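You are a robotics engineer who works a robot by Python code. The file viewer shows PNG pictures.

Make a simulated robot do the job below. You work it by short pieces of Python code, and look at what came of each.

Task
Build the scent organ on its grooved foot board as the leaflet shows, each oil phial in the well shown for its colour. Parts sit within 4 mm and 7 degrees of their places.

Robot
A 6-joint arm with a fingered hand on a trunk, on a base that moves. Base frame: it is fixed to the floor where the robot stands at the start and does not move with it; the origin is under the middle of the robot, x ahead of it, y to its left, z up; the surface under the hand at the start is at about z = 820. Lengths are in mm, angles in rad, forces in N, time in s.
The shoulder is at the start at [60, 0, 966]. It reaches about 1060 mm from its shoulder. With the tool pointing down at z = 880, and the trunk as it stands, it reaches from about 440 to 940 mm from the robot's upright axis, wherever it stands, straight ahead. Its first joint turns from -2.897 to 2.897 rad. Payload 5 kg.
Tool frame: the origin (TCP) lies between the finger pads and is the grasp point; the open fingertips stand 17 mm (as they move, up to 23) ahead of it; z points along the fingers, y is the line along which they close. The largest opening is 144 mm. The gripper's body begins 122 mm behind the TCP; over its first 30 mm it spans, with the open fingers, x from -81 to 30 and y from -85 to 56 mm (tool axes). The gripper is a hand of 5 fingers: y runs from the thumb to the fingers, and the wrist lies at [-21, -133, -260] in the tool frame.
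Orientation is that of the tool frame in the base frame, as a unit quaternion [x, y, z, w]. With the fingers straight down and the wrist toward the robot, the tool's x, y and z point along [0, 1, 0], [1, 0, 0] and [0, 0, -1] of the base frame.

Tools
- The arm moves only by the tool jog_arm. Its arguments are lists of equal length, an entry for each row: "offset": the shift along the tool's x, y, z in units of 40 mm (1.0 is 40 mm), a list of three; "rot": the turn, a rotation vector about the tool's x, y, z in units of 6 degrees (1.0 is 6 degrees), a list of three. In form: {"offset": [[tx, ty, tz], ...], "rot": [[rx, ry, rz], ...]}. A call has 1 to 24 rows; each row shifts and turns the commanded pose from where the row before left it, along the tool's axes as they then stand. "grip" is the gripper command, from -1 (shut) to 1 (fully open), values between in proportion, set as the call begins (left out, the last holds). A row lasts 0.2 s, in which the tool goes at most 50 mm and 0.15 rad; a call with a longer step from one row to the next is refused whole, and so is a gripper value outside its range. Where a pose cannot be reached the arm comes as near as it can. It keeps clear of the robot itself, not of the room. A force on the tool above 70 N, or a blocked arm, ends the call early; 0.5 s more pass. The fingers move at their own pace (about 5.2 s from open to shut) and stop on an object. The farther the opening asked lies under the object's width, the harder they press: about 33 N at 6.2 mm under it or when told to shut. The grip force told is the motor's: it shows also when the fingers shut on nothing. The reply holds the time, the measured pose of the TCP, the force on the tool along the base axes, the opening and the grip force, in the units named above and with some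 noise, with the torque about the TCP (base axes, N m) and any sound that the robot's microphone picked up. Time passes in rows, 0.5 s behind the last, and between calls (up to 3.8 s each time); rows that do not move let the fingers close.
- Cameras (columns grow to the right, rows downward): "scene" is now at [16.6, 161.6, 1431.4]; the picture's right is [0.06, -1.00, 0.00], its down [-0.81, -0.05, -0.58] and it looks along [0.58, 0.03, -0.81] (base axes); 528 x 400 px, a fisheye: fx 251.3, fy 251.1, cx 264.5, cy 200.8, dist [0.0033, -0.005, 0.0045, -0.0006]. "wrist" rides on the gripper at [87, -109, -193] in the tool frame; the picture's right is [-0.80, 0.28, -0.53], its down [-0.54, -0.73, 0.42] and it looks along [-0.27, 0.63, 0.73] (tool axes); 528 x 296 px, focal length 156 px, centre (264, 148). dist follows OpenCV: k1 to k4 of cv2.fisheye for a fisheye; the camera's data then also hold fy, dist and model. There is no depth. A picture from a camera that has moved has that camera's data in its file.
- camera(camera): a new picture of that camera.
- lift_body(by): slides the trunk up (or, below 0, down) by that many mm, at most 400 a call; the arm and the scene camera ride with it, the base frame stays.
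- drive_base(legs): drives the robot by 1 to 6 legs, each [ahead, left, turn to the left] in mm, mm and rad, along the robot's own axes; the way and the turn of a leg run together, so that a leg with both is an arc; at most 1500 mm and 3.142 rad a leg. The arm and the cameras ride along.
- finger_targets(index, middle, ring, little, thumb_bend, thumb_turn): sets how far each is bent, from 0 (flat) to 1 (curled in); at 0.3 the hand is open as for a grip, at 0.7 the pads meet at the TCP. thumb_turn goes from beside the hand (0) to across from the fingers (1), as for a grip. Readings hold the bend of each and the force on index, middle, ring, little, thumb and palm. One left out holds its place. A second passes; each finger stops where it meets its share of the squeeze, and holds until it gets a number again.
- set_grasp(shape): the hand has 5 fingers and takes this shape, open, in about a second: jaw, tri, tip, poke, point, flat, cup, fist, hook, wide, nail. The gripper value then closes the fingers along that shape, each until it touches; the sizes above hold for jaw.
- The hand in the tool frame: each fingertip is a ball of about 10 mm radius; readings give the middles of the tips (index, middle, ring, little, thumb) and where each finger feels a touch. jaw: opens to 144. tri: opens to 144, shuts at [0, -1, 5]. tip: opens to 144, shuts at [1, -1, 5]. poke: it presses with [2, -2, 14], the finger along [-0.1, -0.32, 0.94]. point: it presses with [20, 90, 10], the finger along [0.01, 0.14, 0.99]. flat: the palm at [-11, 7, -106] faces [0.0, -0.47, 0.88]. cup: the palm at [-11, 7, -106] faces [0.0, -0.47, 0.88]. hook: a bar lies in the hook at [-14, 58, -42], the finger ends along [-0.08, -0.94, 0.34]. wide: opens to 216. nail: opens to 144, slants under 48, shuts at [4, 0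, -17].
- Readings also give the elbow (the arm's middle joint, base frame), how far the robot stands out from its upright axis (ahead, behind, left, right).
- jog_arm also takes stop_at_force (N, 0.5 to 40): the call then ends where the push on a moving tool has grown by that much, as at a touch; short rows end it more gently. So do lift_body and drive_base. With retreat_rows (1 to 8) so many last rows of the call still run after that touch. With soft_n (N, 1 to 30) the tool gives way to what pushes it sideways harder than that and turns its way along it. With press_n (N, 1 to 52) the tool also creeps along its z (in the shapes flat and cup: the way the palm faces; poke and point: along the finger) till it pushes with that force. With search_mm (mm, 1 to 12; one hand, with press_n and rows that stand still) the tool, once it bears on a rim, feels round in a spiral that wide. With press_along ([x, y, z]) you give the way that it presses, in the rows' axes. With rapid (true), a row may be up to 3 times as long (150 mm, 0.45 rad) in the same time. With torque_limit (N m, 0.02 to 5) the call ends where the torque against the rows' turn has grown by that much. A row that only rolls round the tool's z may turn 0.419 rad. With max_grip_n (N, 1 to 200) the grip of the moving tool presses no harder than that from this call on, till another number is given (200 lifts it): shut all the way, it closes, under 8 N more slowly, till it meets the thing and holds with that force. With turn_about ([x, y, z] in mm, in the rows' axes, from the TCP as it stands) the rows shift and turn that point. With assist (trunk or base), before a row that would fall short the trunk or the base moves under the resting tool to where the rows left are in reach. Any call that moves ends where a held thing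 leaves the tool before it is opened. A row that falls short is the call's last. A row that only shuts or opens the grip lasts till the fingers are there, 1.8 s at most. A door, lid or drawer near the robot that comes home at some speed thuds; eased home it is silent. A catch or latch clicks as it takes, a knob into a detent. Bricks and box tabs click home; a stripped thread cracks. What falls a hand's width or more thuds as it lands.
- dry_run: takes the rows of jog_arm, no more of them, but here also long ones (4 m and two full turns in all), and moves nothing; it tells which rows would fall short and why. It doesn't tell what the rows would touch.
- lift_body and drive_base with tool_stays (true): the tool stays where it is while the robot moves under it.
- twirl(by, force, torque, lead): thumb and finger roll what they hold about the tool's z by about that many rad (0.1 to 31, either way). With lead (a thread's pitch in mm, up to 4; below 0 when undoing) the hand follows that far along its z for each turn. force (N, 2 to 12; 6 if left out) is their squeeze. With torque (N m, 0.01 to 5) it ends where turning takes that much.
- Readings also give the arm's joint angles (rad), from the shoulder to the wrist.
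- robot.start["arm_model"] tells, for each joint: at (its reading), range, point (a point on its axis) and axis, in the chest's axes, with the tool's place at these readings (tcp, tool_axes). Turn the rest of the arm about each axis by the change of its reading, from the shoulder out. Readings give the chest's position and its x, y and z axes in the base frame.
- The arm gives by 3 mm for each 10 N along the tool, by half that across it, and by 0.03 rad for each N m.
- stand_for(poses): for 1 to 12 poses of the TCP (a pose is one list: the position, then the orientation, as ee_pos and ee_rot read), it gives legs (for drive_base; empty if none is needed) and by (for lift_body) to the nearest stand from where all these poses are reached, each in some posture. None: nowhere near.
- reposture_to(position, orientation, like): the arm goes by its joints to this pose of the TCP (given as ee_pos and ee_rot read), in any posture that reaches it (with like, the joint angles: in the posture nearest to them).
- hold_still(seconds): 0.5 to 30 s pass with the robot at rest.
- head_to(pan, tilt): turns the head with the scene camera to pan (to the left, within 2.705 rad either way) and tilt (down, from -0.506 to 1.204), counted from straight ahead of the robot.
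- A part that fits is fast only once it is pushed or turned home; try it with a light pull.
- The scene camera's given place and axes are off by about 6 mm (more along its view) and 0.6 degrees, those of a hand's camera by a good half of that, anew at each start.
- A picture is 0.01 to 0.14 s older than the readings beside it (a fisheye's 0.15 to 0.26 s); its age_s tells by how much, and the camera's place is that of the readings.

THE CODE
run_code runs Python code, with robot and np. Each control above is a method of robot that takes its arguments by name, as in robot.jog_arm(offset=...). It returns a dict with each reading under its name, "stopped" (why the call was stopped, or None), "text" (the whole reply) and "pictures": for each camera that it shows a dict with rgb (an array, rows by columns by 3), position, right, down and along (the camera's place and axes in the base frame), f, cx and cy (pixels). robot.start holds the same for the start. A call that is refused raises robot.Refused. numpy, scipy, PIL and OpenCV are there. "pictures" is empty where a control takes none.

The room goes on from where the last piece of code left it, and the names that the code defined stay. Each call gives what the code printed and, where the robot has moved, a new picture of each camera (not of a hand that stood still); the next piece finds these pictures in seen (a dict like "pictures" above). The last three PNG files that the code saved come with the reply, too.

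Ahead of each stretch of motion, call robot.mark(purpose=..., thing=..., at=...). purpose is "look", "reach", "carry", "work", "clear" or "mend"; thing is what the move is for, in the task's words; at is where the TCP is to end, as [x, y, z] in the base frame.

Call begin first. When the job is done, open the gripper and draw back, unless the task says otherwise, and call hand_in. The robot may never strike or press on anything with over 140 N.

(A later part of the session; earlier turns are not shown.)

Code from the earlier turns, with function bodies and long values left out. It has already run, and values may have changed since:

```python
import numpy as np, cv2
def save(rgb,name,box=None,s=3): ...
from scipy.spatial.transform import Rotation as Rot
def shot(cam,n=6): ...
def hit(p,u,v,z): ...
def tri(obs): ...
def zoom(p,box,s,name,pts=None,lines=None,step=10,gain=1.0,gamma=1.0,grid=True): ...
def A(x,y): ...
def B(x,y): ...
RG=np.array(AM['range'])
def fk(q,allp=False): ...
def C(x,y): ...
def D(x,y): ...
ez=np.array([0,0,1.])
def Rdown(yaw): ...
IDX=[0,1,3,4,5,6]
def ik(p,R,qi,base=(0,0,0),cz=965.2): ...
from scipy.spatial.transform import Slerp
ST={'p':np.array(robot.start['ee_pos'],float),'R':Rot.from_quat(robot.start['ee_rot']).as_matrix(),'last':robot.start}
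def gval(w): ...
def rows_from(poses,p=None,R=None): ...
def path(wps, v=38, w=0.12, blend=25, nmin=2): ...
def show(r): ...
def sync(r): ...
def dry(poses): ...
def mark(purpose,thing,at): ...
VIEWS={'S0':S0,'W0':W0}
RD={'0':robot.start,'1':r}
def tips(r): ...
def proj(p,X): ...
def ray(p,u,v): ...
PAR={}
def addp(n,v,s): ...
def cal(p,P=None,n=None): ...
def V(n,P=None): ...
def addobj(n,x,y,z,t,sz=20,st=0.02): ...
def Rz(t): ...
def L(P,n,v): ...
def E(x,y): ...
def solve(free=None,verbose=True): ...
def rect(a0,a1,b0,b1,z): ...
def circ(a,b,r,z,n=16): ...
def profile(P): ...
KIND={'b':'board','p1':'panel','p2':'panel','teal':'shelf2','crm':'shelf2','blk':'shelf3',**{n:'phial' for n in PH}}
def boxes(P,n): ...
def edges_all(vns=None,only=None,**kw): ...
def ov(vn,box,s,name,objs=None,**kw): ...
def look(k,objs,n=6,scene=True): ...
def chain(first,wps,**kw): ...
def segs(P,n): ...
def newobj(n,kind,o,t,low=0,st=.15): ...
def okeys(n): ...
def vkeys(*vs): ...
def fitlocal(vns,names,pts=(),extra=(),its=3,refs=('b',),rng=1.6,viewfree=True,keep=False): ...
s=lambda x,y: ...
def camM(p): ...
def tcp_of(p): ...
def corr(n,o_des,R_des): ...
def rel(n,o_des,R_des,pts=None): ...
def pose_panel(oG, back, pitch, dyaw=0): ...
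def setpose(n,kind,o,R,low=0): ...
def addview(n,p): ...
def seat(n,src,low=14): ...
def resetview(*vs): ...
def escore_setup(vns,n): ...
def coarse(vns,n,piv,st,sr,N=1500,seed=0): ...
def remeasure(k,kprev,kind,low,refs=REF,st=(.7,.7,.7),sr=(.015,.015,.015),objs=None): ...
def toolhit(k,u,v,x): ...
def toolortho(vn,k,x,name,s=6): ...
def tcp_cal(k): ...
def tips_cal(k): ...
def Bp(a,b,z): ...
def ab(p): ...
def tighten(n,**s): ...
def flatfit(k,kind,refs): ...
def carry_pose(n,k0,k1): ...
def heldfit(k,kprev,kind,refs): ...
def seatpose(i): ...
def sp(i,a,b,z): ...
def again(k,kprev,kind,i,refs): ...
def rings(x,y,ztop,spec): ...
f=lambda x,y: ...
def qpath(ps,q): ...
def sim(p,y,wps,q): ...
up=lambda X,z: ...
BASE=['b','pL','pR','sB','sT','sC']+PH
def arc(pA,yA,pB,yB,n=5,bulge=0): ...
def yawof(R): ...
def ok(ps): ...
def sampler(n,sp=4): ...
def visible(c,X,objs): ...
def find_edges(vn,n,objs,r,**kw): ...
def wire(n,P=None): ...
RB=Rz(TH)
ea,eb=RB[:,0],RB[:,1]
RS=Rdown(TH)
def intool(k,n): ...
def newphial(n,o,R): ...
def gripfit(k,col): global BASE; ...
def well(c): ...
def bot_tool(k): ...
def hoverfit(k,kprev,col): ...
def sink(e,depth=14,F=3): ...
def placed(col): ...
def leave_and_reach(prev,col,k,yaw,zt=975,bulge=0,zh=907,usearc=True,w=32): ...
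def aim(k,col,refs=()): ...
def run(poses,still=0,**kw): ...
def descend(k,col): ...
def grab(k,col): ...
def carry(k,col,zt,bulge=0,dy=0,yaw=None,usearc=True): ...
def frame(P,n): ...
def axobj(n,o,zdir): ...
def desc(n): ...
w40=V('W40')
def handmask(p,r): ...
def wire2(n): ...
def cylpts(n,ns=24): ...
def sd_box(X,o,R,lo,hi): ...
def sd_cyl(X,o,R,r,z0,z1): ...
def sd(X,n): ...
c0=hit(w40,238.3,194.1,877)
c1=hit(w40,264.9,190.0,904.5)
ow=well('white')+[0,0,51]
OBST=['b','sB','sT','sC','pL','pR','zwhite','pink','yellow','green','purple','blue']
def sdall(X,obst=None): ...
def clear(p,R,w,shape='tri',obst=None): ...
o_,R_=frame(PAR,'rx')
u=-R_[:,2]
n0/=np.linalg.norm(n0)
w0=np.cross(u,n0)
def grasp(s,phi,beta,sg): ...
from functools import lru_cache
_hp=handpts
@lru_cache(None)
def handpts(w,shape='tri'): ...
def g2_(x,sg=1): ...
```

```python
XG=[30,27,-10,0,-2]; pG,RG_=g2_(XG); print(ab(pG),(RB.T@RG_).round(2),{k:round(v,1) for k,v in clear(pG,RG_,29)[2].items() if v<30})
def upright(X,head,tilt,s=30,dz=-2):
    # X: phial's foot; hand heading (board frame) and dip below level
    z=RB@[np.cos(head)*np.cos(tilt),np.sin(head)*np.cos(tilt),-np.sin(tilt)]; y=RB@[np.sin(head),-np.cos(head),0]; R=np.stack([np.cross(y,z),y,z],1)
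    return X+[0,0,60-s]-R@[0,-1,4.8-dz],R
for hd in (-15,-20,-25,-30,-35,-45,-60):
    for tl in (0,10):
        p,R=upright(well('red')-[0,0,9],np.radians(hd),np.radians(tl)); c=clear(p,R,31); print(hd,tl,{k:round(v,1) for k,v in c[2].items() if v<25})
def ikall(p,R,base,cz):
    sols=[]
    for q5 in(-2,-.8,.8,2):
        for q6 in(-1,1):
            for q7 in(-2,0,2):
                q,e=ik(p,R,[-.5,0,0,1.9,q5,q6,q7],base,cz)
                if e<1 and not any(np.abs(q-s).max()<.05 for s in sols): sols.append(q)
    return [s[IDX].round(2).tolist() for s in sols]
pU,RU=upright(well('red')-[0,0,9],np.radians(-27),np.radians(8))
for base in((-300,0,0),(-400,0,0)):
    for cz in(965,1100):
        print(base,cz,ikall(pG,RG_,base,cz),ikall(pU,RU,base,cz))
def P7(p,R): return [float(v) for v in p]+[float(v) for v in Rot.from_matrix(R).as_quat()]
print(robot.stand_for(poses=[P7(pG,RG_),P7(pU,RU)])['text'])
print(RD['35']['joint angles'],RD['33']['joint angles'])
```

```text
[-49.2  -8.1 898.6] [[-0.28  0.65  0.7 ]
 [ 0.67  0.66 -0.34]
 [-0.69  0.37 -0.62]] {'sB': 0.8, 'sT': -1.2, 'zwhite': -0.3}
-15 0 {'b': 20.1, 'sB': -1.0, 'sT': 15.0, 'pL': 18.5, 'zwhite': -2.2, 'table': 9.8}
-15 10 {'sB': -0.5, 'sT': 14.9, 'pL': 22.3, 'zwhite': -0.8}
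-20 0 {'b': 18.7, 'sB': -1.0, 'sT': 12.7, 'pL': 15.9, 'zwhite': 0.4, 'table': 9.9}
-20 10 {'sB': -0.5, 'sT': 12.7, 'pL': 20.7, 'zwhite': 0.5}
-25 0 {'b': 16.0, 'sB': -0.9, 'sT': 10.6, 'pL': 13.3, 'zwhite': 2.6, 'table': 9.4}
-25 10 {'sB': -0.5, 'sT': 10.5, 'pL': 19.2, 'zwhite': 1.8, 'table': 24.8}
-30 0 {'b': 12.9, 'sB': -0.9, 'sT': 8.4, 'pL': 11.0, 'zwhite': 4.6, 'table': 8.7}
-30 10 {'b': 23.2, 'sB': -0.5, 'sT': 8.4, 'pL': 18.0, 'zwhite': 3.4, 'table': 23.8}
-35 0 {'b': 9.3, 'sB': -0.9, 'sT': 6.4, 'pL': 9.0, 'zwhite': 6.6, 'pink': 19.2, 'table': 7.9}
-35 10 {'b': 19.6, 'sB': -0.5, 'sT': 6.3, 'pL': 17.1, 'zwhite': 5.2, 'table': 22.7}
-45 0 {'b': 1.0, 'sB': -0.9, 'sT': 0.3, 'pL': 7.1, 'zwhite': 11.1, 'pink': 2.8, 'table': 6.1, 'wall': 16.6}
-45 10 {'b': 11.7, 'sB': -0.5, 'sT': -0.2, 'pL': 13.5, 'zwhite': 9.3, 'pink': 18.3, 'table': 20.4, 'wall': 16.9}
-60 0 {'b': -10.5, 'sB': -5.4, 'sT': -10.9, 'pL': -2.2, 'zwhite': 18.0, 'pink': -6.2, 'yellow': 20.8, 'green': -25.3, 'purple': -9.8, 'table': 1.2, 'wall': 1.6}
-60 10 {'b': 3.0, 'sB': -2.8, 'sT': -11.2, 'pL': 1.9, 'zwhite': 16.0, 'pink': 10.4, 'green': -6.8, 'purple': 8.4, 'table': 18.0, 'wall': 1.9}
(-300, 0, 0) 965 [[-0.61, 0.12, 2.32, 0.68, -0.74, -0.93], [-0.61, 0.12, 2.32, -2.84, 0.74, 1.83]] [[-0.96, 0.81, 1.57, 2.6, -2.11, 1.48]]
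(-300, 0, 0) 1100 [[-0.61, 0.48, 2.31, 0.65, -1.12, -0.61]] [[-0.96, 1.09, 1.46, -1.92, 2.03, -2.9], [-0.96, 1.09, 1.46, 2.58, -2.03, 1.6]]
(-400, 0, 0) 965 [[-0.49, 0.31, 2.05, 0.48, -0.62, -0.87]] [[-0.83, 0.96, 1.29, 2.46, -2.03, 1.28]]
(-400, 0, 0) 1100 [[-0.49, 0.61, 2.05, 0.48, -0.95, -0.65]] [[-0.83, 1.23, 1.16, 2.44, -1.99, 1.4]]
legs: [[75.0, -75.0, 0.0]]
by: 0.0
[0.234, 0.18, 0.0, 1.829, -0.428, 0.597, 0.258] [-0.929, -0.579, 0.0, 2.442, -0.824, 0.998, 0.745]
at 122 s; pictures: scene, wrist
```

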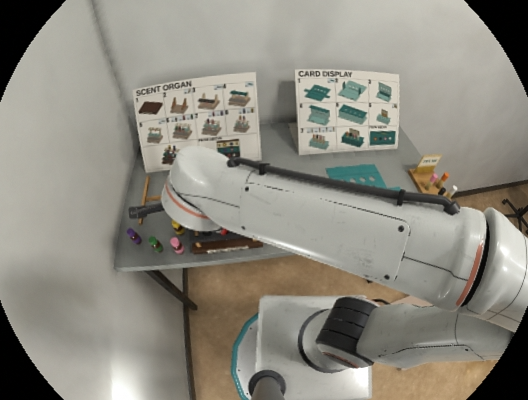

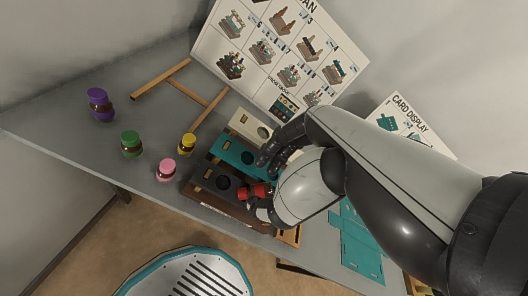

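```python
def ik2(p,R,qi,base,cz):
    global RG
    s=RG.copy(); RG=RG.copy(); RG[4]=[-9,9]; RG[6]=[-9,9]
    try: return ik(p,R,qi,base,cz)
    finally: RG=s
for hd in (-22,-28):
  pU,RU=upright(well('red')-[0,0,9],np.radians(hd),np.radians(8))
  for base in((-250,0,0),(-350,0,0),(-350,100,0),(-450,60,0)):
    for cz in(700,830,965):
        a,e1=ik2(pG,RG_,[-.5,0,0,2,-1.5,.7,.5],base,cz); b,e2=ik2(pU,RU,[-.9,.6,0,1.6,-1.8,2,3],base,cz)
        print(hd,base,cz,a[IDX].round(2),round(e1),b[IDX].round(2),round(e2))
print([ab(hit(V('S30'),u,v,0)) for u,v in((189,280),(193,395))])
```

```text
-22 (-250, 0, 0) 700 [-0.7  -0.32  2.04 -1.32  0.45  0.38] 0 [-1.04  0.31  1.63 -2.18  2.29  2.64] 0
-22 (-250, 0, 0) 830 [-0.7  -0.24  2.29 -2.15  0.47  1.26] 0 [-1.04  0.46  1.76 -2.05  2.18  2.99] 0
-22 (-250, 0, 0) 965 [-0.7   0.02  2.44 -2.74  0.79  1.76] 0 [-1.04  0.7   1.78 -1.95  2.06  3.3 ] 0
-22 (-350, 0, 0) 700 [-0.54 -0.09  1.83 -1.16  0.28  0.28] 0 [-0.89  0.47  1.4  -2.13  2.1   2.66] 0
-22 (-350, 0, 0) 830 [-0.54 -0.    2.07 -2.4   0.35  1.52] 0 [-0.89  0.6   1.54 -2.06  2.03  2.96] 0
-22 (-350, 0, 0) 965 [-0.54  0.21  2.19 -2.92  0.68  1.9 ] 0 [-0.89  0.82  1.55 -2.02  1.96  3.23] 0
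-22 (-350, 100, 0) 700 [-0.31 -0.21  1.94 -0.01  0.13 -0.85] 0 [-0.77  0.26  1.69 -2.07  1.91  2.83] 0
-22 (-350, 100, 0) 830 [-0.31 -0.12  2.19 -3.22  0.25  2.3 ] 0 [-0.77  0.42  1.83 -2.05  1.87  3.14] 0
-22 (-350, 100, 0) 965 [-0.31  0.12  2.32 -3.32  0.68  2.18] 0 [-0.77  0.67  1.84 -2.04  1.83  3.42] 0
-22 (-450, 60, 0) 700 [-0.33  0.1   1.63 -0.13  0.15 -0.74] 0 [-0.71  0.55  1.28 -2.05  1.85  2.73] 0
-22 (-450, 60, 0) 830 [-0.33  0.17  1.86 -3.13  0.21  2.23] 0 [-0.71  0.67  1.42 -2.05  1.81  3.01] 0
-22 (-450, 60, 0) 965 [-0.33  0.36  1.98 -3.26  0.57  2.18] 0 [-0.71  0.88  1.44 -2.06  1.79  3.24] 0
-28 (-250, 0, 0) 700 [-0.7  -0.32  2.04 -1.32  0.45  0.38] 0 [-1.03  0.4   1.51 -2.28  2.47  2.5 ] 0
-28 (-250, 0, 0) 830 [-0.7  -0.24  2.29 -2.15  0.47  1.26] 0 [-1.03  0.53  1.65 -2.09  2.32  2.88] 0
-28 (-250, 0, 0) 965 [-0.7   0.02  2.44 -2.74  0.79  1.76] 0 [-1.03  0.76  1.66 -1.95  2.18  3.2 ] 0
-28 (-350, 0, 0) 700 [-0.54 -0.09  1.83 -1.16  0.28  0.28] 0 [-0.89  0.57  1.26 -2.21  2.27  2.53] 0
-28 (-350, 0, 0) 830 [-0.54 -0.    2.07 -2.4   0.35  1.52] 0 [-0.89  0.68  1.4  -2.1   2.18  2.84] 0
-28 (-350, 0, 0) 965 [-0.54  0.21  2.19 -2.92  0.68  1.9 ] 0 [-0.89  0.89  1.42 -2.02  2.09  3.11] 0
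-28 (-350, 100, 0) 700 [-0.31 -0.21  1.94 -0.01  0.13 -0.85] 0 [-0.78  0.35  1.58 -2.11  2.07  2.73] 0
-28 (-350, 100, 0) 830 [-0.31 -0.12  2.19 -3.22  0.25  2.3 ] 0 [-0.78  0.49  1.71 -2.05  2.    3.04] 0
-28 (-350, 100, 0) 965 [-0.31  0.12  2.32 -3.32  0.68  2.18] 0 [-0.78  0.73  1.73 -2.    1.93  3.32] 0
-28 (-450, 60, 0) 700 [-0.33  0.1   1.63 -0.13  0.15 -0.74] 0 [-0.72  0.66  1.12 -2.11  2.01  2.6 ] 0
-28 (-450, 60, 0) 830 [-0.33  0.17  1.86 -3.13  0.21  2.23] 0 [-0.72  0.76  1.27 -2.07  1.96  2.88] 0
-28 (-450, 60, 0) 965 [-0.33  0.36  1.98 -3.26  0.57  2.18] 0 [-0.72  0.95  1.29 -2.04  1.92  3.12] 0
[array([126.6, 343.9,   0. ]), array([-566.5,  364.2,    0. ])]
at 122 s; pictures: none, as the robot has not moved
```

```python
BX,CZ=-300,815; sh=np.array([-BX,0,965.2-CZ])
pU,RU=upright(well('red')-[0,0,9],np.radians(-25),np.radians(9))
half=Slerp([0,1],Rot.from_matrix([RG_,RU]))
seq=[(pG-RG_[:,2]*60,RG_),(pG,RG_),(pG+[0,0,15],RG_),(Bp(-110,10,985),RG_)]+[(Bp(-115,10,985),half(t).as_matrix()) for t in(.25,.5,.75,1)]+[(pU+[0,0,20],RU),(pU,RU),(pU-RU[:,2]*70,RU),(Bp(-150,40,990),RU)]
back=Slerp([0,1],Rot.from_matrix([RU,RS])); seq+=[(Bp(-150+90*t,40+150*t,990),back(t).as_matrix()) for t in(.33,.66,1)]
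d=dry([(p+sh,R) for p,R in seq])
q=np.array(ST['last']['joint angles']); s=dict(ST); ST['p']=ST['p']-sh; full=path(seq,blend=1); ST.update(s); mx=-1e9
for i,(p,R) in enumerate(full):
    q,e=ik(p,R,q,(BX,0,0),CZ); J=fk(q,True)[2]+[BX,0,CZ]; mx=max(mx,max(ab(j)[1] for j in J[4:]))
    if i%5==0 or e>1: print(i,q[IDX].round(2),round(e,1),ab(J[5]),ab(J[6]))
print('max b of joints',mx)
OBST.append('rx')
for dd in (0,4,8,14,20,30,45,60):
    print(dd,{k:round(v,1) for k,v in clear(pG-RG_[:,2]*dd,RG_,29)[2].items() if v<12})
OBST.remove('rx')
```

```text
15 every row is in reach
fingertips at the last pose, as now bent (base frame): [[606.0, 487.0, 1134.0], [611.0, 463.0, 1135.0], [574.0, 432.0, 1218.0], [575.0, 416.0, 1227.0], [544.0, 462.0, 1136.0]]
0 [-1.06 -0.45  2.33 -0.95  1.07  0.87] 0.0 [-474.6   43.7 1064.4] [-430.9   42.9 1009.8]
5 [-0.92 -0.35  2.23 -1.31  0.81  0.71] 0.0 [-418.5   37.9 1073.4] [-358.5   38.  1037.5]
10 [-0.64 -0.17  2.17 -2.07  0.39  1.19] 0.0 [-324.4  -14.9 1035.9] [-257.6   -6.5 1016.7]
15 [-0.76 -0.35  2.2  -1.87  0.57  1.05] 0.0 [-3.8630e+02  1.0000e+00  1.0867e+03] [-317.6    6.5 1074.6]
20 [-0.89 -0.26  2.31 -2.36  1.16  1.74] 0.0 [-405.4   38.9 1013. ] [-336.4   28.9 1018.9]
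25 [-1.   -0.03  2.22 -2.45  1.76  2.07] 0.0 [-391.1  106.6  964.9] [-329.9   75.7  979. ]
30 [-1.05  0.19  1.97 -2.37  2.14  2.33] 0.0 [-351.8  180.9  959. ] [-303.8  130.9  968.5]
35 [-1.05  0.34  1.67 -2.2   2.34  2.61] 0.0 [-301.   236.3  997.2] [-267.2  175.4  991. ]
40 [-1.05  0.48  1.65 -2.09  2.29  2.83] 0.0 [-286.8  256.5  926.7] [-254.6  195.   917.9]
45 [-1.15  0.26  1.72 -2.14  2.26  2.49] 0.0 [-356.2  252.8 1020.2] [-314.1  197.6 1011.4]
50 [-1.12  0.08  1.81 -1.89  1.72  2.21] 0.0 [-376.7  201.9 1073. ] [-319.4  165.3 1056.7]
55 [-1.    0.03  1.67 -1.46  1.27  1.61] 0.0 [-336.6  160.5 1150.7] [-276.5  143.5 1119. ]
60 [-0.86  0.25  1.23 -0.92  1.29  0.63] 0.0 [-241.6  156.1 1226.5] [-192.2  153.3 1177. ]
max b of joints 268.8
0 {'sB': 0.8, 'sT': -1.2, 'zwhite': -0.3, 'rx': 3.2}
4 {'sB': 3.3, 'sT': 2.3, 'zwhite': 2.3, 'rx': 3.9}
8 {'sB': 5.7, 'sT': 5.9, 'zwhite': 5.0, 'rx': 5.2}
14 {'sB': 9.5, 'sT': 10.7, 'zwhite': 9.2, 'rx': 7.9}
20 {'rx': 11.1}
30 {}
45 {}
60 {}
at 122 s; pictures: scene, wrist
```

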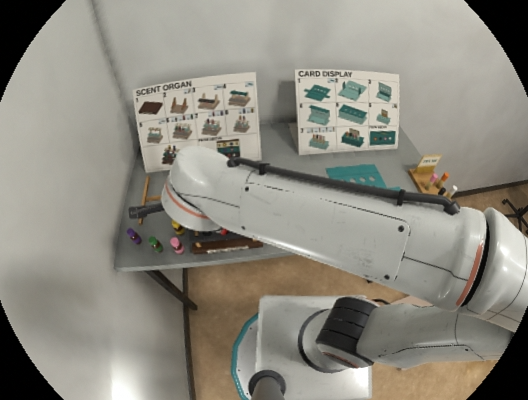

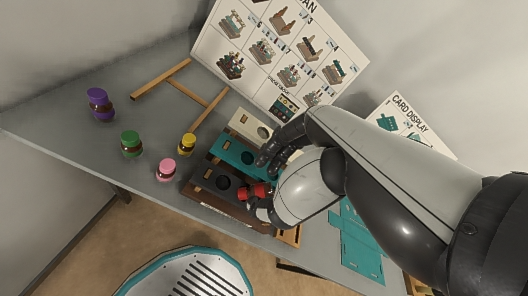

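```python
import inspect
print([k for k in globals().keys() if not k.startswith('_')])
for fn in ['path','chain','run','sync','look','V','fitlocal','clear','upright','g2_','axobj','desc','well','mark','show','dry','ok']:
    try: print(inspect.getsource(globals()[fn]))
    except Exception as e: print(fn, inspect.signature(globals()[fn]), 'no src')
r=robot.camera(camera='scene'); 
from PIL import Image
Image.fromarray(r['pictures']['scene']['rgb']).resize((1056,800),Image.LANCZOS).save('/tmp/s.png')
r2=robot.camera(camera='wrist'); 
Image.fromarray(r2['pictures']['wrist']['rgb']).resize((1056,592),Image.LANCZOS).save('/tmp/w.png')
print(ST['last']['text'])
```

```text
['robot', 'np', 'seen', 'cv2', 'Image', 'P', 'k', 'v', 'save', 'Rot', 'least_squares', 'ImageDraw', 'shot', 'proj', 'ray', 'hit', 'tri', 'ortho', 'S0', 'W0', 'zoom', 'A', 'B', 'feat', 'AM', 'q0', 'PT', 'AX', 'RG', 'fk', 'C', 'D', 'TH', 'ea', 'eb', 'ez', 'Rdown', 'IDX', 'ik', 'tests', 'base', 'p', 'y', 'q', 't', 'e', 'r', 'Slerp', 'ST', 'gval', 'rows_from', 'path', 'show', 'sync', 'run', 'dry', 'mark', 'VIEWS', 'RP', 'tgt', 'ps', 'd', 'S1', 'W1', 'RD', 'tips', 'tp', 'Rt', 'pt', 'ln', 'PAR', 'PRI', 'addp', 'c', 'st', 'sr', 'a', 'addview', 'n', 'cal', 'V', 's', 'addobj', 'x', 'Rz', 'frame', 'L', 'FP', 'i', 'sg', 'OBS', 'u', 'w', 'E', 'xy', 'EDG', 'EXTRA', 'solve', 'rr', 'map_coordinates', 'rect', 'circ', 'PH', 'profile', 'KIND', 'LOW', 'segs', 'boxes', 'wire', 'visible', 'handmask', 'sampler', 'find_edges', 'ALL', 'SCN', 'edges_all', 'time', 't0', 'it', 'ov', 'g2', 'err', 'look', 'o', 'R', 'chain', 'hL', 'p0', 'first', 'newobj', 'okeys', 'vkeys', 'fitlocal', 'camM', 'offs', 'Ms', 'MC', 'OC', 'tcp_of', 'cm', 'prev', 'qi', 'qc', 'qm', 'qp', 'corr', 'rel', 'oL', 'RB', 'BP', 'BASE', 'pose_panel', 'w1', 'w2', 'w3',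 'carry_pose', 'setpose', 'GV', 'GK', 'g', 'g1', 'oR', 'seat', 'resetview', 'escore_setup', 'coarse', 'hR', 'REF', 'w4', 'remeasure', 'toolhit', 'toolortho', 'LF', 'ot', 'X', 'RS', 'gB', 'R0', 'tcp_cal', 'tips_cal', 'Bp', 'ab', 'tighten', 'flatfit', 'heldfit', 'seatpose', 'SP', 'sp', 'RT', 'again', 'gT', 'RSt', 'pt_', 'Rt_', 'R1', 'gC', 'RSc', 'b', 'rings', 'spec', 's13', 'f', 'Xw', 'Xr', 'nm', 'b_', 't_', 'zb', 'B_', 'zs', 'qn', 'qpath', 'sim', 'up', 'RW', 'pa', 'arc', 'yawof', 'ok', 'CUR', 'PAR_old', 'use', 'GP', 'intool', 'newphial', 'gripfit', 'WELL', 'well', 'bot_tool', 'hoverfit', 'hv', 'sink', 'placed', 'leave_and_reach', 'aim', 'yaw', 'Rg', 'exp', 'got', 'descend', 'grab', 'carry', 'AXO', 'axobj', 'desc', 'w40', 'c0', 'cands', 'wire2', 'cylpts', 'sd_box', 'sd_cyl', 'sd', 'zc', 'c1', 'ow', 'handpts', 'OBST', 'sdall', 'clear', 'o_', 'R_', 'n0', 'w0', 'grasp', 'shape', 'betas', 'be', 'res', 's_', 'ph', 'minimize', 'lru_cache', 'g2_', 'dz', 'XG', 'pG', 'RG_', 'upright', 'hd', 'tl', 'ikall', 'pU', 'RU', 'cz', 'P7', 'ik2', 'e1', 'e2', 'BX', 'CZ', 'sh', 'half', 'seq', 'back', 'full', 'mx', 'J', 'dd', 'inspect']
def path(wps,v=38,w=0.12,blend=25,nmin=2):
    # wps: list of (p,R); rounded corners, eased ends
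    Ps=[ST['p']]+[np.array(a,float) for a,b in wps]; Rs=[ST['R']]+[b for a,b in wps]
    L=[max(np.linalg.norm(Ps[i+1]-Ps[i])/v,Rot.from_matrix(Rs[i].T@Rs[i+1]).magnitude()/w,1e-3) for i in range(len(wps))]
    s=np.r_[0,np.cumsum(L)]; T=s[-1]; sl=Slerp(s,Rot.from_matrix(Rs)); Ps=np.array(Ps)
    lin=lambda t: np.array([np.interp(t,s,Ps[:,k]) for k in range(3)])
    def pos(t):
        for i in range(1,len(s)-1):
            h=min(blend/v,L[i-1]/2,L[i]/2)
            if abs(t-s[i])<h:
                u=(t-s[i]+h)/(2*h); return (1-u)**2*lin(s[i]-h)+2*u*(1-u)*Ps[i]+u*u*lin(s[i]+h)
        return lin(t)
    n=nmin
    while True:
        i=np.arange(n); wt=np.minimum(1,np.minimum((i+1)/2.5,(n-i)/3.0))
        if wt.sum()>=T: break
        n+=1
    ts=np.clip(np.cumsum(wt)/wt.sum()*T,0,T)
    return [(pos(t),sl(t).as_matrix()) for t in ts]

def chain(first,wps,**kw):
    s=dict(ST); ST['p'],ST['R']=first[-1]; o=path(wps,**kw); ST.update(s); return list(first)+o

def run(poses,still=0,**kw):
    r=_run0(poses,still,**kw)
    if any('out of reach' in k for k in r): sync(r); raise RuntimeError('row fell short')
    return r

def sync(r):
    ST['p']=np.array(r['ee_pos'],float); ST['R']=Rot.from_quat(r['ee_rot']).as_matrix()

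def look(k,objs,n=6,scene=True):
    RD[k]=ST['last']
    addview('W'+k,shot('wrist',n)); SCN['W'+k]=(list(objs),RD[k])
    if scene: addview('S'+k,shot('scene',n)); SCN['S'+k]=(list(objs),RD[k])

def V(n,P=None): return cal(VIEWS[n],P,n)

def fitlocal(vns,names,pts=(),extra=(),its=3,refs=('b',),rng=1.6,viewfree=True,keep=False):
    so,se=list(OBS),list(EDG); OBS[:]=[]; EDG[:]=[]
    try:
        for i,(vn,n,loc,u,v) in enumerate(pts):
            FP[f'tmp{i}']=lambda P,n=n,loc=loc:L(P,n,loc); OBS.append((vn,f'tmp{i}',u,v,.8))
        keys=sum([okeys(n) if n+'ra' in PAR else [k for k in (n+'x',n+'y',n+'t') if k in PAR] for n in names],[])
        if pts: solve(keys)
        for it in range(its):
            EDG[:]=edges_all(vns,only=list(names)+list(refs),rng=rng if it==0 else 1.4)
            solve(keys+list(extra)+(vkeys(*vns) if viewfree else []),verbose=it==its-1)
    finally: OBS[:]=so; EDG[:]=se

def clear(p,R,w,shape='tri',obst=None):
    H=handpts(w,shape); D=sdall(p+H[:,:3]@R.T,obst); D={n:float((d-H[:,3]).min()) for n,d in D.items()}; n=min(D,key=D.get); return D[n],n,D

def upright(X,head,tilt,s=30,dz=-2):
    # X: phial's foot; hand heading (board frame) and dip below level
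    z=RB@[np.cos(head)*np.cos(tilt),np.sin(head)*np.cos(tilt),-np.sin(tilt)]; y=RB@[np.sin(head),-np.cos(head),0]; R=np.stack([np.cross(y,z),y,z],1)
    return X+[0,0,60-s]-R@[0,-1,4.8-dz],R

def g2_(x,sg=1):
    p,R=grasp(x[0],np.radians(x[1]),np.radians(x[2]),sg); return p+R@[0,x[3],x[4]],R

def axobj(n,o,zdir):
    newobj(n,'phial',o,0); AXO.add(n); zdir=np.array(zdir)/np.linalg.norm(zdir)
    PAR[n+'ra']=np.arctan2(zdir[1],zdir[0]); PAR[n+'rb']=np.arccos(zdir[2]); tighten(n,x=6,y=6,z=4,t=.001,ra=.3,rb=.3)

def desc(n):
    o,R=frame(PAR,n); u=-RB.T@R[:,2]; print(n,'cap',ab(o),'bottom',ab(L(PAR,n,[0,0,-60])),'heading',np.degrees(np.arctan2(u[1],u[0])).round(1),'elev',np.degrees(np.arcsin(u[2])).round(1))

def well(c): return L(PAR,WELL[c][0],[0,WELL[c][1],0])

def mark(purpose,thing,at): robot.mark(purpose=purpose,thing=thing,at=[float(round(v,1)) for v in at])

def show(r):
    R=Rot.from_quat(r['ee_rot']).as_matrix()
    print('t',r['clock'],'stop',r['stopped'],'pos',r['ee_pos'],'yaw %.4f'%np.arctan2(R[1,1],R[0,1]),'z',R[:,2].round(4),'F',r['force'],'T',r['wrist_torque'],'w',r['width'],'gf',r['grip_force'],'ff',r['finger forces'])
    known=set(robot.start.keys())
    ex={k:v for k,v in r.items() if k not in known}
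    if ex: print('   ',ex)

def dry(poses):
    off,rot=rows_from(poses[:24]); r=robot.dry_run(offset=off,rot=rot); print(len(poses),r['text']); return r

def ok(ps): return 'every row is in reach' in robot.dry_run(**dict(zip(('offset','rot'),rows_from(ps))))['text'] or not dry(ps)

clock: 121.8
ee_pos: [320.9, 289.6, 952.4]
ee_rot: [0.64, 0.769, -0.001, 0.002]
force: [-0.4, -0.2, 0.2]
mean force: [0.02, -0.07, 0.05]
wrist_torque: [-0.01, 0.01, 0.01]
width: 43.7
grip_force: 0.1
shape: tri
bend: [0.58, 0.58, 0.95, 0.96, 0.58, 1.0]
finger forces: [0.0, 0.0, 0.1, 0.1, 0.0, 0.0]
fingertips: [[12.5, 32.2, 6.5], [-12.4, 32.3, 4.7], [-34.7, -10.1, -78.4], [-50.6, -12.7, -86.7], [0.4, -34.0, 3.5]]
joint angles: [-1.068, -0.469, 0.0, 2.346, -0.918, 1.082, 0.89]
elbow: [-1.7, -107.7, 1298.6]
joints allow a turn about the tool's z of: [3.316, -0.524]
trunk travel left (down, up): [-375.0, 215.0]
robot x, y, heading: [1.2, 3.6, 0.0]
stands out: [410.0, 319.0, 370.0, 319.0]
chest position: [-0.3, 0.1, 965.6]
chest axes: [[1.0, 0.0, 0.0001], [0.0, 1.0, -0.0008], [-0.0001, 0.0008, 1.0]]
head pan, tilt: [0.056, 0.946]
at 122 s; pictures: s.png, w.png
```

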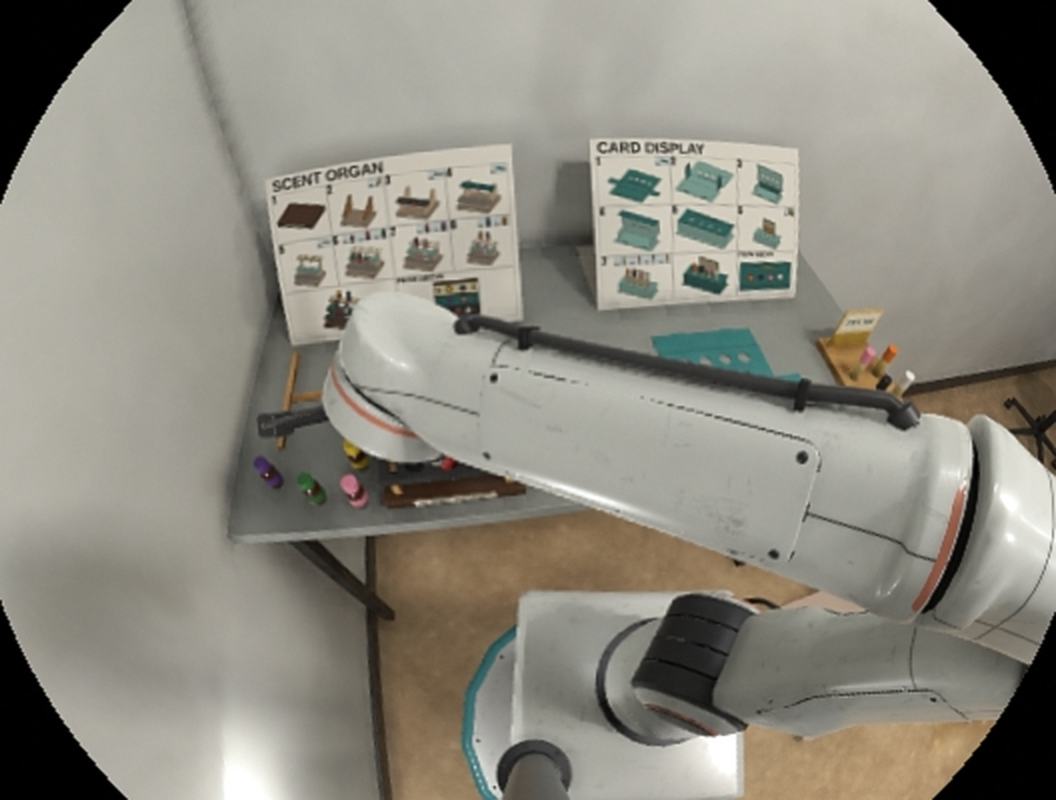

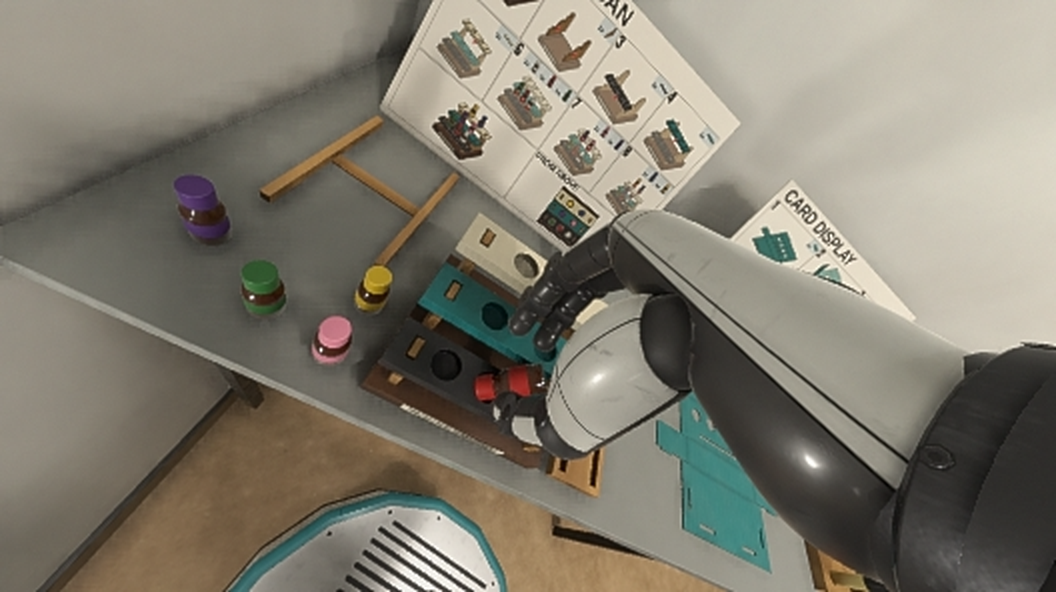

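```python
print(OBST, BASE)
for p_,R__ in seq: print(ab(p_), (RB.T@R__).round(2).tolist())
desc('rx')
```

```text
['b', 'sB', 'sT', 'sC', 'pL', 'pR', 'zwhite', 'pink', 'yellow', 'green', 'purple', 'blue'] ['b', 'pL', 'pR', 'sB', 'sT', 'sC', 'yellow', 'pink', 'green', 'purple', 'blue', 'zwhite']
[-91.3  12.5 936.1] [[-0.28, 0.65, 0.7], [0.67, 0.66, -0.34], [-0.69, 0.37, -0.62]]
[-49.2  -8.1 898.6] [[-0.28, 0.65, 0.7], [0.67, 0.66, -0.34], [-0.69, 0.37, -0.62]]
[-49.2  -8.1 913.6] [[-0.28, 0.65, 0.7], [0.67, 0.66, -0.34], [-0.69, 0.37, -0.62]]
[-110.   10.  985.] [[-0.28, 0.65, 0.7], [0.67, 0.66, -0.34], [-0.69, 0.37, -0.62]]
[-115.   10.  985.] [[0.09, 0.59, 0.8], [0.96, 0.17, -0.23], [-0.27, 0.79, -0.55]]
[-115.   10.  985.] [[0.34, 0.29, 0.89], [0.89, -0.41, -0.2], [0.31, 0.86, -0.4]]
[-115.   10.  985.] [[0.36, -0.1, 0.93], [0.49, -0.83, -0.28], [0.79, 0.56, -0.25]]
[-115.   10.  985.] [[0.14, -0.42, 0.9], [-0.07, -0.91, -0.42], [0.99, 0.0, -0.16]]
[-57.3   2.3 918.2] [[0.14, -0.42, 0.9], [-0.07, -0.91, -0.42], [0.99, 0.0, -0.16]]
[-57.3   2.3 898.2] [[0.14, -0.42, 0.9], [-0.07, -0.91, -0.42], [0.99, 0.0, -0.16]]
[-119.9   31.5  909.2] [[0.14, -0.42, 0.9], [-0.07, -0.91, -0.42], [0.99, 0.0, -0.16]]
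[-150.   40.  990.] [[0.14, -0.42, 0.9], [-0.07, -0.91, -0.42], [0.99, 0.0, -0.16]]
[-120.3   89.5  990. ] [[0.48, 0.17, 0.86], [0.38, -0.92, -0.03], [0.79, 0.34, -0.51]]
[-90.6 139.  990. ] [[0.43, 0.75, 0.5], [0.81, -0.56, 0.15], [0.39, 0.34, -0.85]]
[-60. 190. 990.] [[0.0, 1.0, 0.0], [1.0, -0.0, 0.0], [0.0, 0.0, -1.0]]
rx cap [-57.1  10.5 877. ] bottom [-33.1 -32.7 911. ] heading -61.0 elev 34.5
at 122 s; pictures: none, as the robot has not moved
```

```python
tg=up(ST['p'],1000)
ps=path([(tg,ST['R'])],v=30); assert ok(ps)
mark('mend','red oil phial',tg); r=run(ps)
mark('look','floor behind the robot',tg); r=robot.head_to(pan=2.6,tilt=0.85); show(r); ST['last']=r
pb=shot('scene',3); VB=cal(pb,PAR,None)
ring=lambda c,r_,z:[np.array([[c[0]+r_*np.cos(t),c[1]+r_*np.sin(t),z] for t in np.linspace(0,2*np.pi,40)])]
zoom(VB,(0,0,528,400),2,'a.png',lines=ring((-300,0),330,0),grid=False)
```

```text
t 122.9 stop None pos [320.7, 289.9, 999.8] yaw 0.1826 z [ 0.0031 -0.0026 -1.    ] F [-0.2, -0.1, -0.5] T [0.03, 0.0, 0.0] w 43.7 gf 0.1 ff [0.0, 0.0, 0.0, 0.0, 0.0, 0.0]
    {"joints allow a turn about the tool's z of": [3.316, -2.618]}
t 125.6 stop None pos [320.9, 289.8, 999.8] yaw 0.1841 z [ 0.0018 -0.0041 -1.    ] F [0.3, -0.5, 0.0] T [0.0, -0.01, 0.0] w 43.7 gf 0.0 ff [0.0, 0.0, 0.0, 0.0, 0.1, 0.0]
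at 126 s; pictures: scene, wrist, a.png
```

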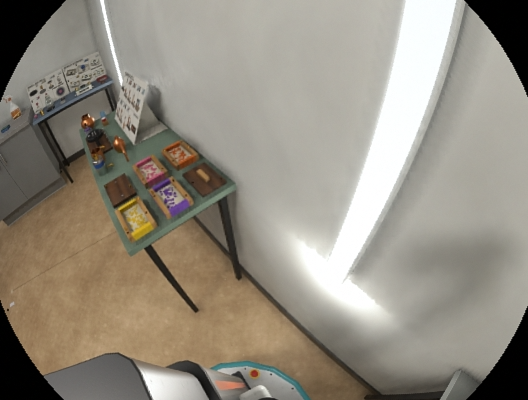

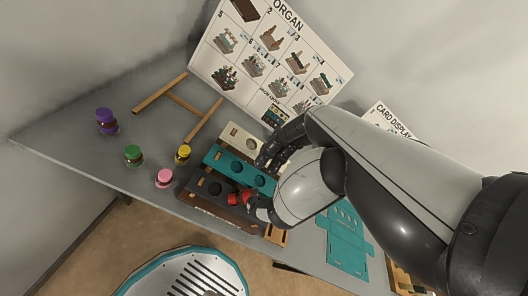

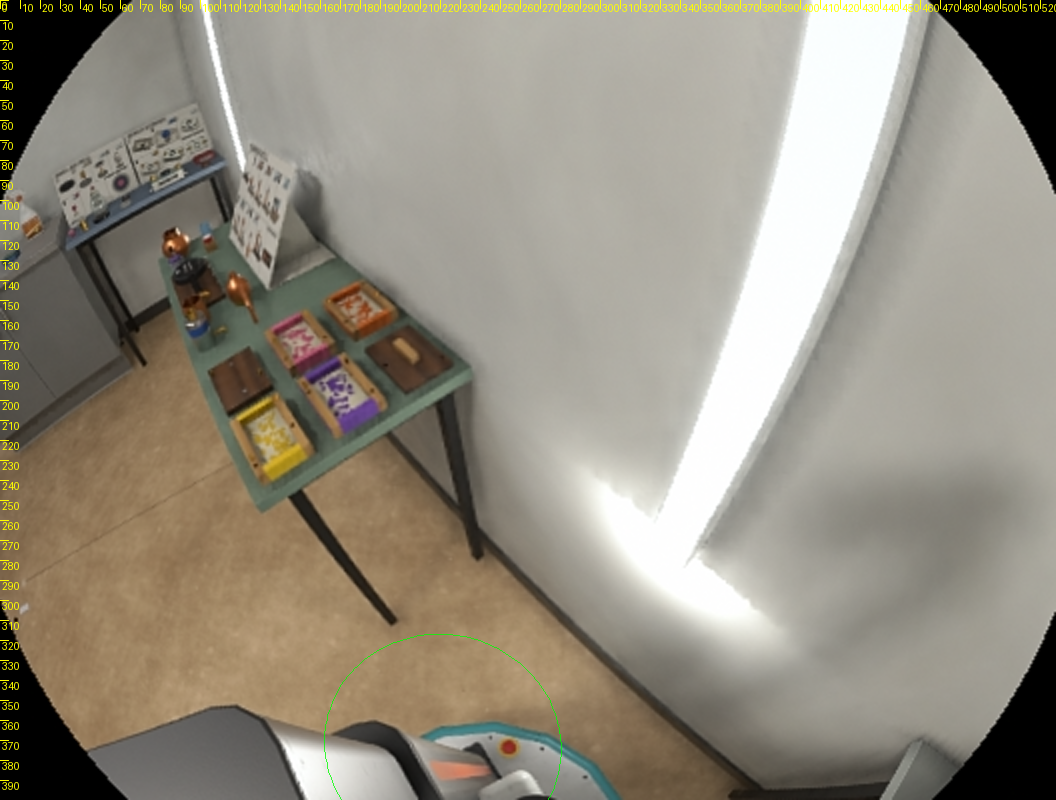

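```python
for nm_,uv,z in [('leg1',(196.5,312.5),0),('leg2',(238.5,280),0),('wall',(300,325),0),('wall',(370,395),0)]:
    X=hit(VB,uv[0],uv[1],z); print(nm_,X.round(),ab(X))
for z in (700,750,800,850):
    for uv in [(131,252),(236,184)]:
        X=hit(VB,uv[0],uv[1],z); print('corner',X.round(),ab(X))
print(r['text'])
```

```text
leg1 [-680.   45.    0.] [-1080.1   -46.2     0. ]
leg2 [-748.  368.    0.] [-1085.3   283.9     0. ]
wall [-311.  527.    0.] [-626.  358.    0.]
wall [278. 603.   0.] [-33.7 322.2   0. ]
corner [-737.  -22.  700.] [-1148.2  -100.8   700. ]
corner [-836.  478.  700.] [-1151.3   408.8   700. ]
corner [-696.   -7.  750.] [-1105.4   -93.7   750. ]
corner [-789.  459.  750.] [-1108.3   381.7   750. ]
corner [-656.    8.  800.] [-1062.5   -86.7   800. ]
corner [-741.  441.  800.] [-1065.2   354.5   800. ]
corner [-615.   23.  850.] [-1019.7   -79.6   850. ]
corner [-694.  422.  850.] [-1022.2   327.4   850. ]
clock: 125.6
ee_pos: [320.9, 289.8, 999.8]
ee_rot: [0.639, 0.769, -0.001, 0.002]
force: [0.3, -0.5, 0.0]
wrist_torque: [0.0, -0.01, 0.0]
width: 43.7
grip_force: 0.0
shape: tri
bend: [0.58, 0.58, 0.95, 0.96, 0.58, 1.0]
finger forces: [0.0, 0.0, 0.0, 0.0, 0.1, 0.0]
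fingertips: [[12.5, 32.2, 6.5], [-12.4, 32.3, 4.7], [-34.7, -10.1, -78.4], [-50.6, -12.7, -86.7], [0.4, -34.0, 3.5]]
joint angles: [-1.07, -0.49, 0.0, 2.243, -0.911, 1.208, 0.766]
elbow: [0.0, -116.9, 1295.3]
trunk travel left (down, up): [-375.0, 215.0]
robot x, y, heading: [1.2, 3.6, 0.0]
stands out: [409.0, 319.0, 371.0, 319.0]
chest position: [-0.3, 0.2, 965.6]
chest axes: [[1.0, 0.0, 0.0001], [0.0, 1.0, -0.0008], [-0.0001, 0.0008, 1.0]]
head pan, tilt: [2.601, 0.848]
at 126 s; pictures: none, as the robot has not moved
```

```python
print(RG, BX,CZ,sh)
def trace(seq,base,cz,q=[-.64,-.17,0,2.17,-2.07,.39,1.19],pr=False):
    out=[]
    for i,(p_,R__) in enumerate(seq):
        if i:
            sl=Slerp([0,1],Rot.from_matrix([seq[i-1][1],R__]))
            for t in (.33,.66): q,e=ik(seq[i-1][0]*(1-t)+p_*t,sl(t).as_matrix(),q,base,cz)
        q,e=ik(p_,R__,q,base,cz); _,_,Pj=fk(q,True); Pj=Pj@Rz(base[2]).T+[base[0],base[1],cz]
        mg=np.minimum(q-RG[:,0],RG[:,1]-q)[IDX].min()
        out.append((e,mg,q,Pj))
        if pr: print(i,round(e,1),round(mg,2),q[IDX].round(2),'elb',Pj[3].round(),'j6',ab(Pj[5]).round(),'j7',ab(Pj[6]).round())
    return out
o=trace(seq,(-300,0,0),815,pr=True)
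```

```text
[[-2.86234  2.86234]
 [-1.46608  2.05949]
 [ 0.       0.     ]
 [ 0.03491  2.56563]
 [-2.86234  2.86234]
 [-2.86234  2.86234]
 [-3.00197  3.00197]] -300 815 [300.    0.  150.2]
0 0.0 0.39 [-0.71 -0.25  2.18 -1.81  0.45  0.92] elb [-279.  -35. 1168.] j6 [-355.    0. 1063.] j7 [-288.    9. 1044.]
1 0.0 0.4 [-0.61 -0.14  2.16 -2.18  0.38  1.3 ] elb [-248.   -7. 1171.] j6 [-313.  -20. 1026.] j7 [-246.  -12. 1007.]
2 0.0 0.43 [-0.61 -0.15  2.14 -2.07  0.36  1.2 ] elb [-253.  -10. 1171.] j6 [-313.  -20. 1041.] j7 [-246.  -12. 1022.]
3 0.0 0.44 [-0.74 -0.33  2.12 -1.5   0.48  0.56] elb [-298.  -54. 1162.] j6 [-374.   -2. 1112.] j7 [-307.    6. 1093.]
4 0.0 0.26 [-0.86 -0.3   2.3  -2.31  1.02  1.65] elb [-283.  -51. 1165.] j6 [-405.   28. 1027.] j7 [-335.   22. 1030.]
5 0.0 0.33 [-0.99 -0.05  2.23 -2.45  1.71  2.04] elb [-229.   15. 1171.] j6 [-394.   99.  968.] j7 [-332.   70.  982.]
6 0.0 0.49 [-1.05  0.19  1.97 -2.37  2.15  2.33] elb [-188.   91. 1155.] j6 [-351.  182.  959.] j7 [-303.  132.  969.]
7 0.0 0.36 [-1.04  0.35  1.63 -2.18  2.35  2.64] elb [-160.  136. 1134.] j6 [-295.  241. 1005.] j7 [-262.  179.  996.]
8 0.0 0.17 [-0.96  0.51  1.57 -2.09  2.19  2.83] elb [-121.  169. 1105.] j6 [-237.  233.  938.] j7 [-205.  172.  929.]
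9 0.0 0.12 [-0.96  0.54  1.59 -2.07  2.17  2.88] elb [-117.  175. 1099.] j6 [-237.  233.  918.] j7 [-205.  172.  909.]
10 0.0 0.18 [-1.07  0.47  1.66 -2.1   2.33  2.82] elb [-147.  170. 1113.] j6 [-300.  262.  929.] j7 [-267.  201.  920.]
11 0.0 0.36 [-1.13  0.35  1.62 -2.25  2.5   2.55] elb [-172.  142. 1134.] j6 [-330.  271. 1010.] j7 [-297.  209. 1001.]
12 0.0 0.72 [-1.13  0.11  1.81 -1.95  1.82  2.28] elb [-208.   68. 1163.] j6 [-377.  212. 1060.] j7 [-322.  171. 1046.]
13 0.0 0.92 [-0.98  0.04  1.65 -1.41  1.24  1.54] elb [-211.   43. 1167.] j6 [-330.  158. 1158.] j7 [-271.  143. 1124.]
14 0.0 0.87 [-0.83  0.44  0.91 -0.83  1.52  0.21] elb [-115.  135. 1119.] j6 [-193.  169. 1250.] j7 [-151.  169. 1194.]
at 126 s; pictures: none, as the robot has not moved
```

```python
def hitwall(p,u_,v_,bw=350):
    d=ray(p,u_,v_); t=(bw-ab(p['position'])[1])/(d@eb); return ab(p['position']+d*t)
for uv in [(328,258),(343,283),(352,278),(402,0),(453,0),(465,0)]: print(uv,hitwall(VB,*uv),hitwall(VB,*uv,320))
for bx,by in [(-300,0),(-260,0),(-260,-60),(-220,-60),(-220,-120),(-180,-120),(-260,-120),(-150,-150)]:
  for cz in (815,865,915,965):
    o=trace(seq[:11],(bx,by,0),cz)
    print((bx,by,cz),'room',round(np.hypot(bx+680,by-45)-335),'err',round(max(x[0] for x in o),1),'mg',round(min(x[1] for x in o),2),'pick',o[1][2][IDX].round(2),'place',o[9][2][IDX].round(2),'q4max',round(max(x[2][3] for x in o),2),'q6min',round(min(x[2][5] for x in o),2))
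```

```text
(328, 258) [-637.   350.   825.6] [-626.   320.   879.4]
(343, 283) [-561.2  350.   767.8] [-556.7  320.   826.6]
(352, 278) [-547.5  350.   825.6] [-544.2  320.   879.4]
(402, 0) [-637.3  350.  1450.7] [-626.2  320.  1450.2]
(453, 0) [-573.1  350.  1471.2] [-567.6  320.  1468.9]
(465, 0) [-559.   350.  1476.6] [-554.7  320.  1473.8]
(-300, 0, 815) room 48 err 0.0 mg 0.12 pick [-0.61 -0.14  2.16 -2.18  0.38  1.3 ] place [-0.96  0.54  1.59 -2.07  2.17  2.88] q4max 2.3 q6min 0.36
(-300, 0, 865) room 48 err 0.0 mg 0.01 pick [-0.61 -0.07  2.23 -2.48  0.47  1.57] place [-0.96  0.61  1.61 -2.03  2.13  3.  ] q4max 2.38 q6min 0.44
(-300, 0, 915) room 48 err 16.7 mg 0.0 pick [-0.61  0.01  2.29 -2.69  0.6   1.74] place [-0.96  0.71  1.56 -2.02  2.16  3.  ] q4max 2.44 q6min 0.51
(-300, 0, 965) room 48 err 32.3 mg 0.0 pick [-0.61  0.12  2.32 -2.84  0.74  1.83] place [-0.96  0.83  1.48 -2.01  2.19  3.  ] q4max 2.47 q6min 0.59
(-260, 0, 815) room 87 err 0.0 mg 0.12 pick [-0.68 -0.23  2.25 -2.08  0.44  1.2 ] place [-1.02  0.48  1.67 -2.07  2.24  2.88] q4max 2.36 q6min 0.42
(-260, 0, 865) room 87 err 1.4 mg 0.0 pick [-0.68 -0.16  2.32 -2.38  0.52  1.47] place [-1.02  0.56  1.69 -2.02  2.19  3.  ] q4max 2.44 q6min 0.49
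(-260, 0, 915) room 87 err 20.4 mg 0.0 pick [-0.68 -0.07  2.38 -2.6   0.64  1.66] place [-1.02  0.67  1.63 -2.01  2.22  3.  ] q4max 2.5 q6min 0.59
(-260, 0, 965) room 87 err 37.4 mg 0.0 pick [-0.68  0.04  2.41 -2.76  0.78  1.77] place [-1.02  0.79  1.56 -2.    2.25  3.  ] q4max 2.54 q6min 0.66
(-260, -60, 815) room 98 err 0.0 mg 0.26 pick [-0.8  -0.11  2.14 -2.    0.56  1.09] place [-1.07  0.62  1.46 -2.13  2.35  2.75] q4max 2.23 q6min 0.55
(-260, -60, 865) room 98 err 0.0 mg 0.13 pick [-0.8  -0.05  2.21 -2.23  0.62  1.33] place [-1.07  0.68  1.49 -2.07  2.3   2.87] q4max 2.31 q6min 0.6
(-260, -60, 915) room 98 err 0.0 mg 0.02 pick [-0.8   0.03  2.26 -2.43  0.71  1.51] place [-1.07  0.76  1.5  -2.02  2.25  2.99] q4max 2.36 q6min 0.68
(-260, -60, 965) room 98 err 12.9 mg 0.0 pick [-0.8   0.14  2.29 -2.59  0.82  1.64] place [-1.07  0.87  1.43 -2.01  2.26  3.  ] q4max 2.4 q6min 0.76
(-220, -60, 815) room 137 err 0.0 mg 0.16 pick [-0.88 -0.19  2.21 -1.95  0.64  1.03] place [-1.13  0.57  1.54 -2.14  2.42  2.74] q4max 2.28 q6min 0.63
(-220, -60, 865) room 137 err 0.0 mg 0.12 pick [-0.88 -0.12  2.28 -2.16  0.69  1.25] place [-1.13  0.63  1.56 -2.07  2.36  2.88] q4max 2.35 q6min 0.67
(-220, -60, 915) room 137 err 0.2 mg 0.0 pick [-0.88 -0.04  2.34 -2.35  0.77  1.44] place [-1.13  0.71  1.57 -2.01  2.3   3.  ] q4max 2.41 q6min 0.74
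(-220, -60, 965) room 137 err 16.6 mg 0.0 pick [-0.88  0.07  2.37 -2.52  0.87  1.59] place [-1.13  0.83  1.5  -2.    2.32  3.  ] q4max 2.45 q6min 0.84
(-220, -120, 815) room 154 err 2.8 mg 0.0 pick [-0.97 -0.05  2.08 -1.91  0.74  0.98] place [-1.17  0.72  1.29 -2.26  2.56  2.55] q4max 2.13 q6min 0.73
(-220, -120, 865) room 154 err 0.0 mg 0.09 pick [-0.97  0.01  2.15 -2.08  0.77  1.17] place [-1.17  0.78  1.32 -2.17  2.49  2.7 ] q4max 2.2 q6min 0.76
(-220, -120, 915) room 154 err 0.0 mg 0.18 pick [-0.97  0.09  2.2  -2.25  0.83  1.35] place [-1.17  0.85  1.33 -2.1   2.43  2.82] q4max 2.25 q6min 0.81
(-220, -120, 965) room 154 err 0.0 mg 0.07 pick [-0.97  0.19  2.23 -2.39  0.91  1.49] place [-1.17  0.93  1.32 -2.04  2.37  2.93] q4max 2.28 q6min 0.88
(-180, -120, 815) room 192 err 16.9 mg 0.0 pick [-1.06 -0.11  2.14 -1.89  0.83  0.94] place [-1.23  0.68  1.36 -2.29  2.65  2.53] q4max 2.16 q6min 0.83
(-180, -120, 865) room 192 err 5.4 mg 0.0 pick [-1.06 -0.05  2.21 -2.04  0.86  1.13] place [-1.23  0.74  1.39 -2.18  2.56  2.69] q4max 2.23 q6min 0.85
(-180, -120, 915) room 192 err 0.0 mg 0.09 pick [-1.06  0.03  2.26 -2.19  0.91  1.3 ] place [-1.23  0.81  1.4  -2.09  2.49  2.83] q4max 2.28 q6min 0.89
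(-180, -120, 965) room 192 err 0.0 mg 0.05 pick [-1.06  0.14  2.29 -2.33  0.98  1.45] place [-1.23  0.89  1.39 -2.02  2.42  2.95] q4max 2.32 q6min 0.95
(-260, -120, 815) room 116 err 0.0 mg 0.13 pick [-0.9   0.01  2.01 -1.93  0.66  1.01] place [-1.11  0.77  1.2  -2.24  2.48  2.56] q4max 2.09 q6min 0.65
(-260, -120, 865) room 116 err 0.0 mg 0.22 pick [-0.9   0.07  2.08 -2.12  0.7   1.22] place [-1.11  0.83  1.23 -2.17  2.42  2.69] q4max 2.15 q6min 0.68
(-260, -120, 915) room 116 err 0.0 mg 0.2 pick [-0.9   0.15  2.12 -2.3   0.76  1.39] place [-1.11  0.9   1.24 -2.11  2.37  2.8 ] q4max 2.2 q6min 0.74
(-260, -120, 965) room 116 err 0.0 mg 0.1 pick [-0.9   0.24  2.15 -2.44  0.85  1.53] place [-1.11  0.98  1.23 -2.06  2.33  2.9 ] q4max 2.24 q6min 0.82
(-150, -150, 815) room 230 err 35.4 mg 0.0 pick [-1.16 -0.07  2.1  -1.87  0.94  0.9 ] place [-1.28  0.73  1.26 -2.45  2.85  2.33] q4max 2.1 q6min 0.94
(-150, -150, 865) room 230 err 23.5 mg 0.0 pick [-1.16 -0.01  2.17 -1.99  0.96  1.07] place [-1.28  0.79  1.29 -2.29  2.72  2.54] q4max 2.17 q6min 0.95
(-150, -150, 915) room 230 err 11.3 mg 0.0 pick [-1.16  0.07  2.22 -2.12  0.99  1.23] place [-1.28  0.86  1.31 -2.17  2.62  2.7 ] q4max 2.22 q6min 0.98
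(-150, -150, 965) room 230 err 0.0 mg 0.01 pick [-1.16  0.17  2.25 -2.24  1.05  1.38] place [-1.28  0.94  1.3  -2.08  2.54  2.84] q4max 2.25 q6min 1.03
at 126 s; pictures: none, as the robot has not moved
```

```python
xs=np.arange(-1200,800,4.); ys=np.arange(800,-1200,-4.)
GX,GY=np.meshgrid(xs[::-1],ys,indexing='ij')
Xg=np.stack([GX,GY,0*GX],-1)
def floor(p):
    uv=proj(p,Xg.reshape(-1,3)).reshape(*GX.shape,2).astype(np.float32)-.5
    im=cv2.remap(np.asarray(p['rgb'],np.float32),uv[...,0],uv[...,1],cv2.INTER_LINEAR); im[((Xg-p['position'])@p['along'])<50]=0
    im=np.ascontiguousarray(im.astype(np.uint8))
    for c_,col in(((0,0),(0,0,255)),((-225,-110),(0,255,0))): cv2.circle(im,(int((800-c_[1])/4),int((796-c_[0])/4)),80,col,1)
    return im
print(list(VIEWS))
Image.fromarray(np.concatenate([floor(VB),floor(V('S0')),floor(V('W0'))],1)).save('a.png')
```

```text
['S0', 'W0', 'S1', 'W1', 'W2', 'S2', 'W3', 'S3', 'W4', 'S4', 'W5', 'S5', 'W6', 'S6', 'W7', 'S7', 'W8', 'S8', 'W9', 'S9', 'W10', 'S10', 'W11', 'S11', 'W12', 'S12', 'W13', 'S13', 'W14', 'S14', 'W15', 'S15', 'W16', 'S16', 'W17', 'S17', 'W18', 'W19', 'W20', 'S20', 'W21', 'W22', 'W23', 'W24', 'S24', 'W25', 'W26', 'S26', 'W27', 'W28', 'S28', 'W29', 'S29', 'W30', 'S30', 'W31', 'W32', 'W33', 'W34', 'W35', 'S35', 'W36', 'W37', 'W38', 'W39', 'S39', 'W40']
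at 126 s; pictures: a.png
```

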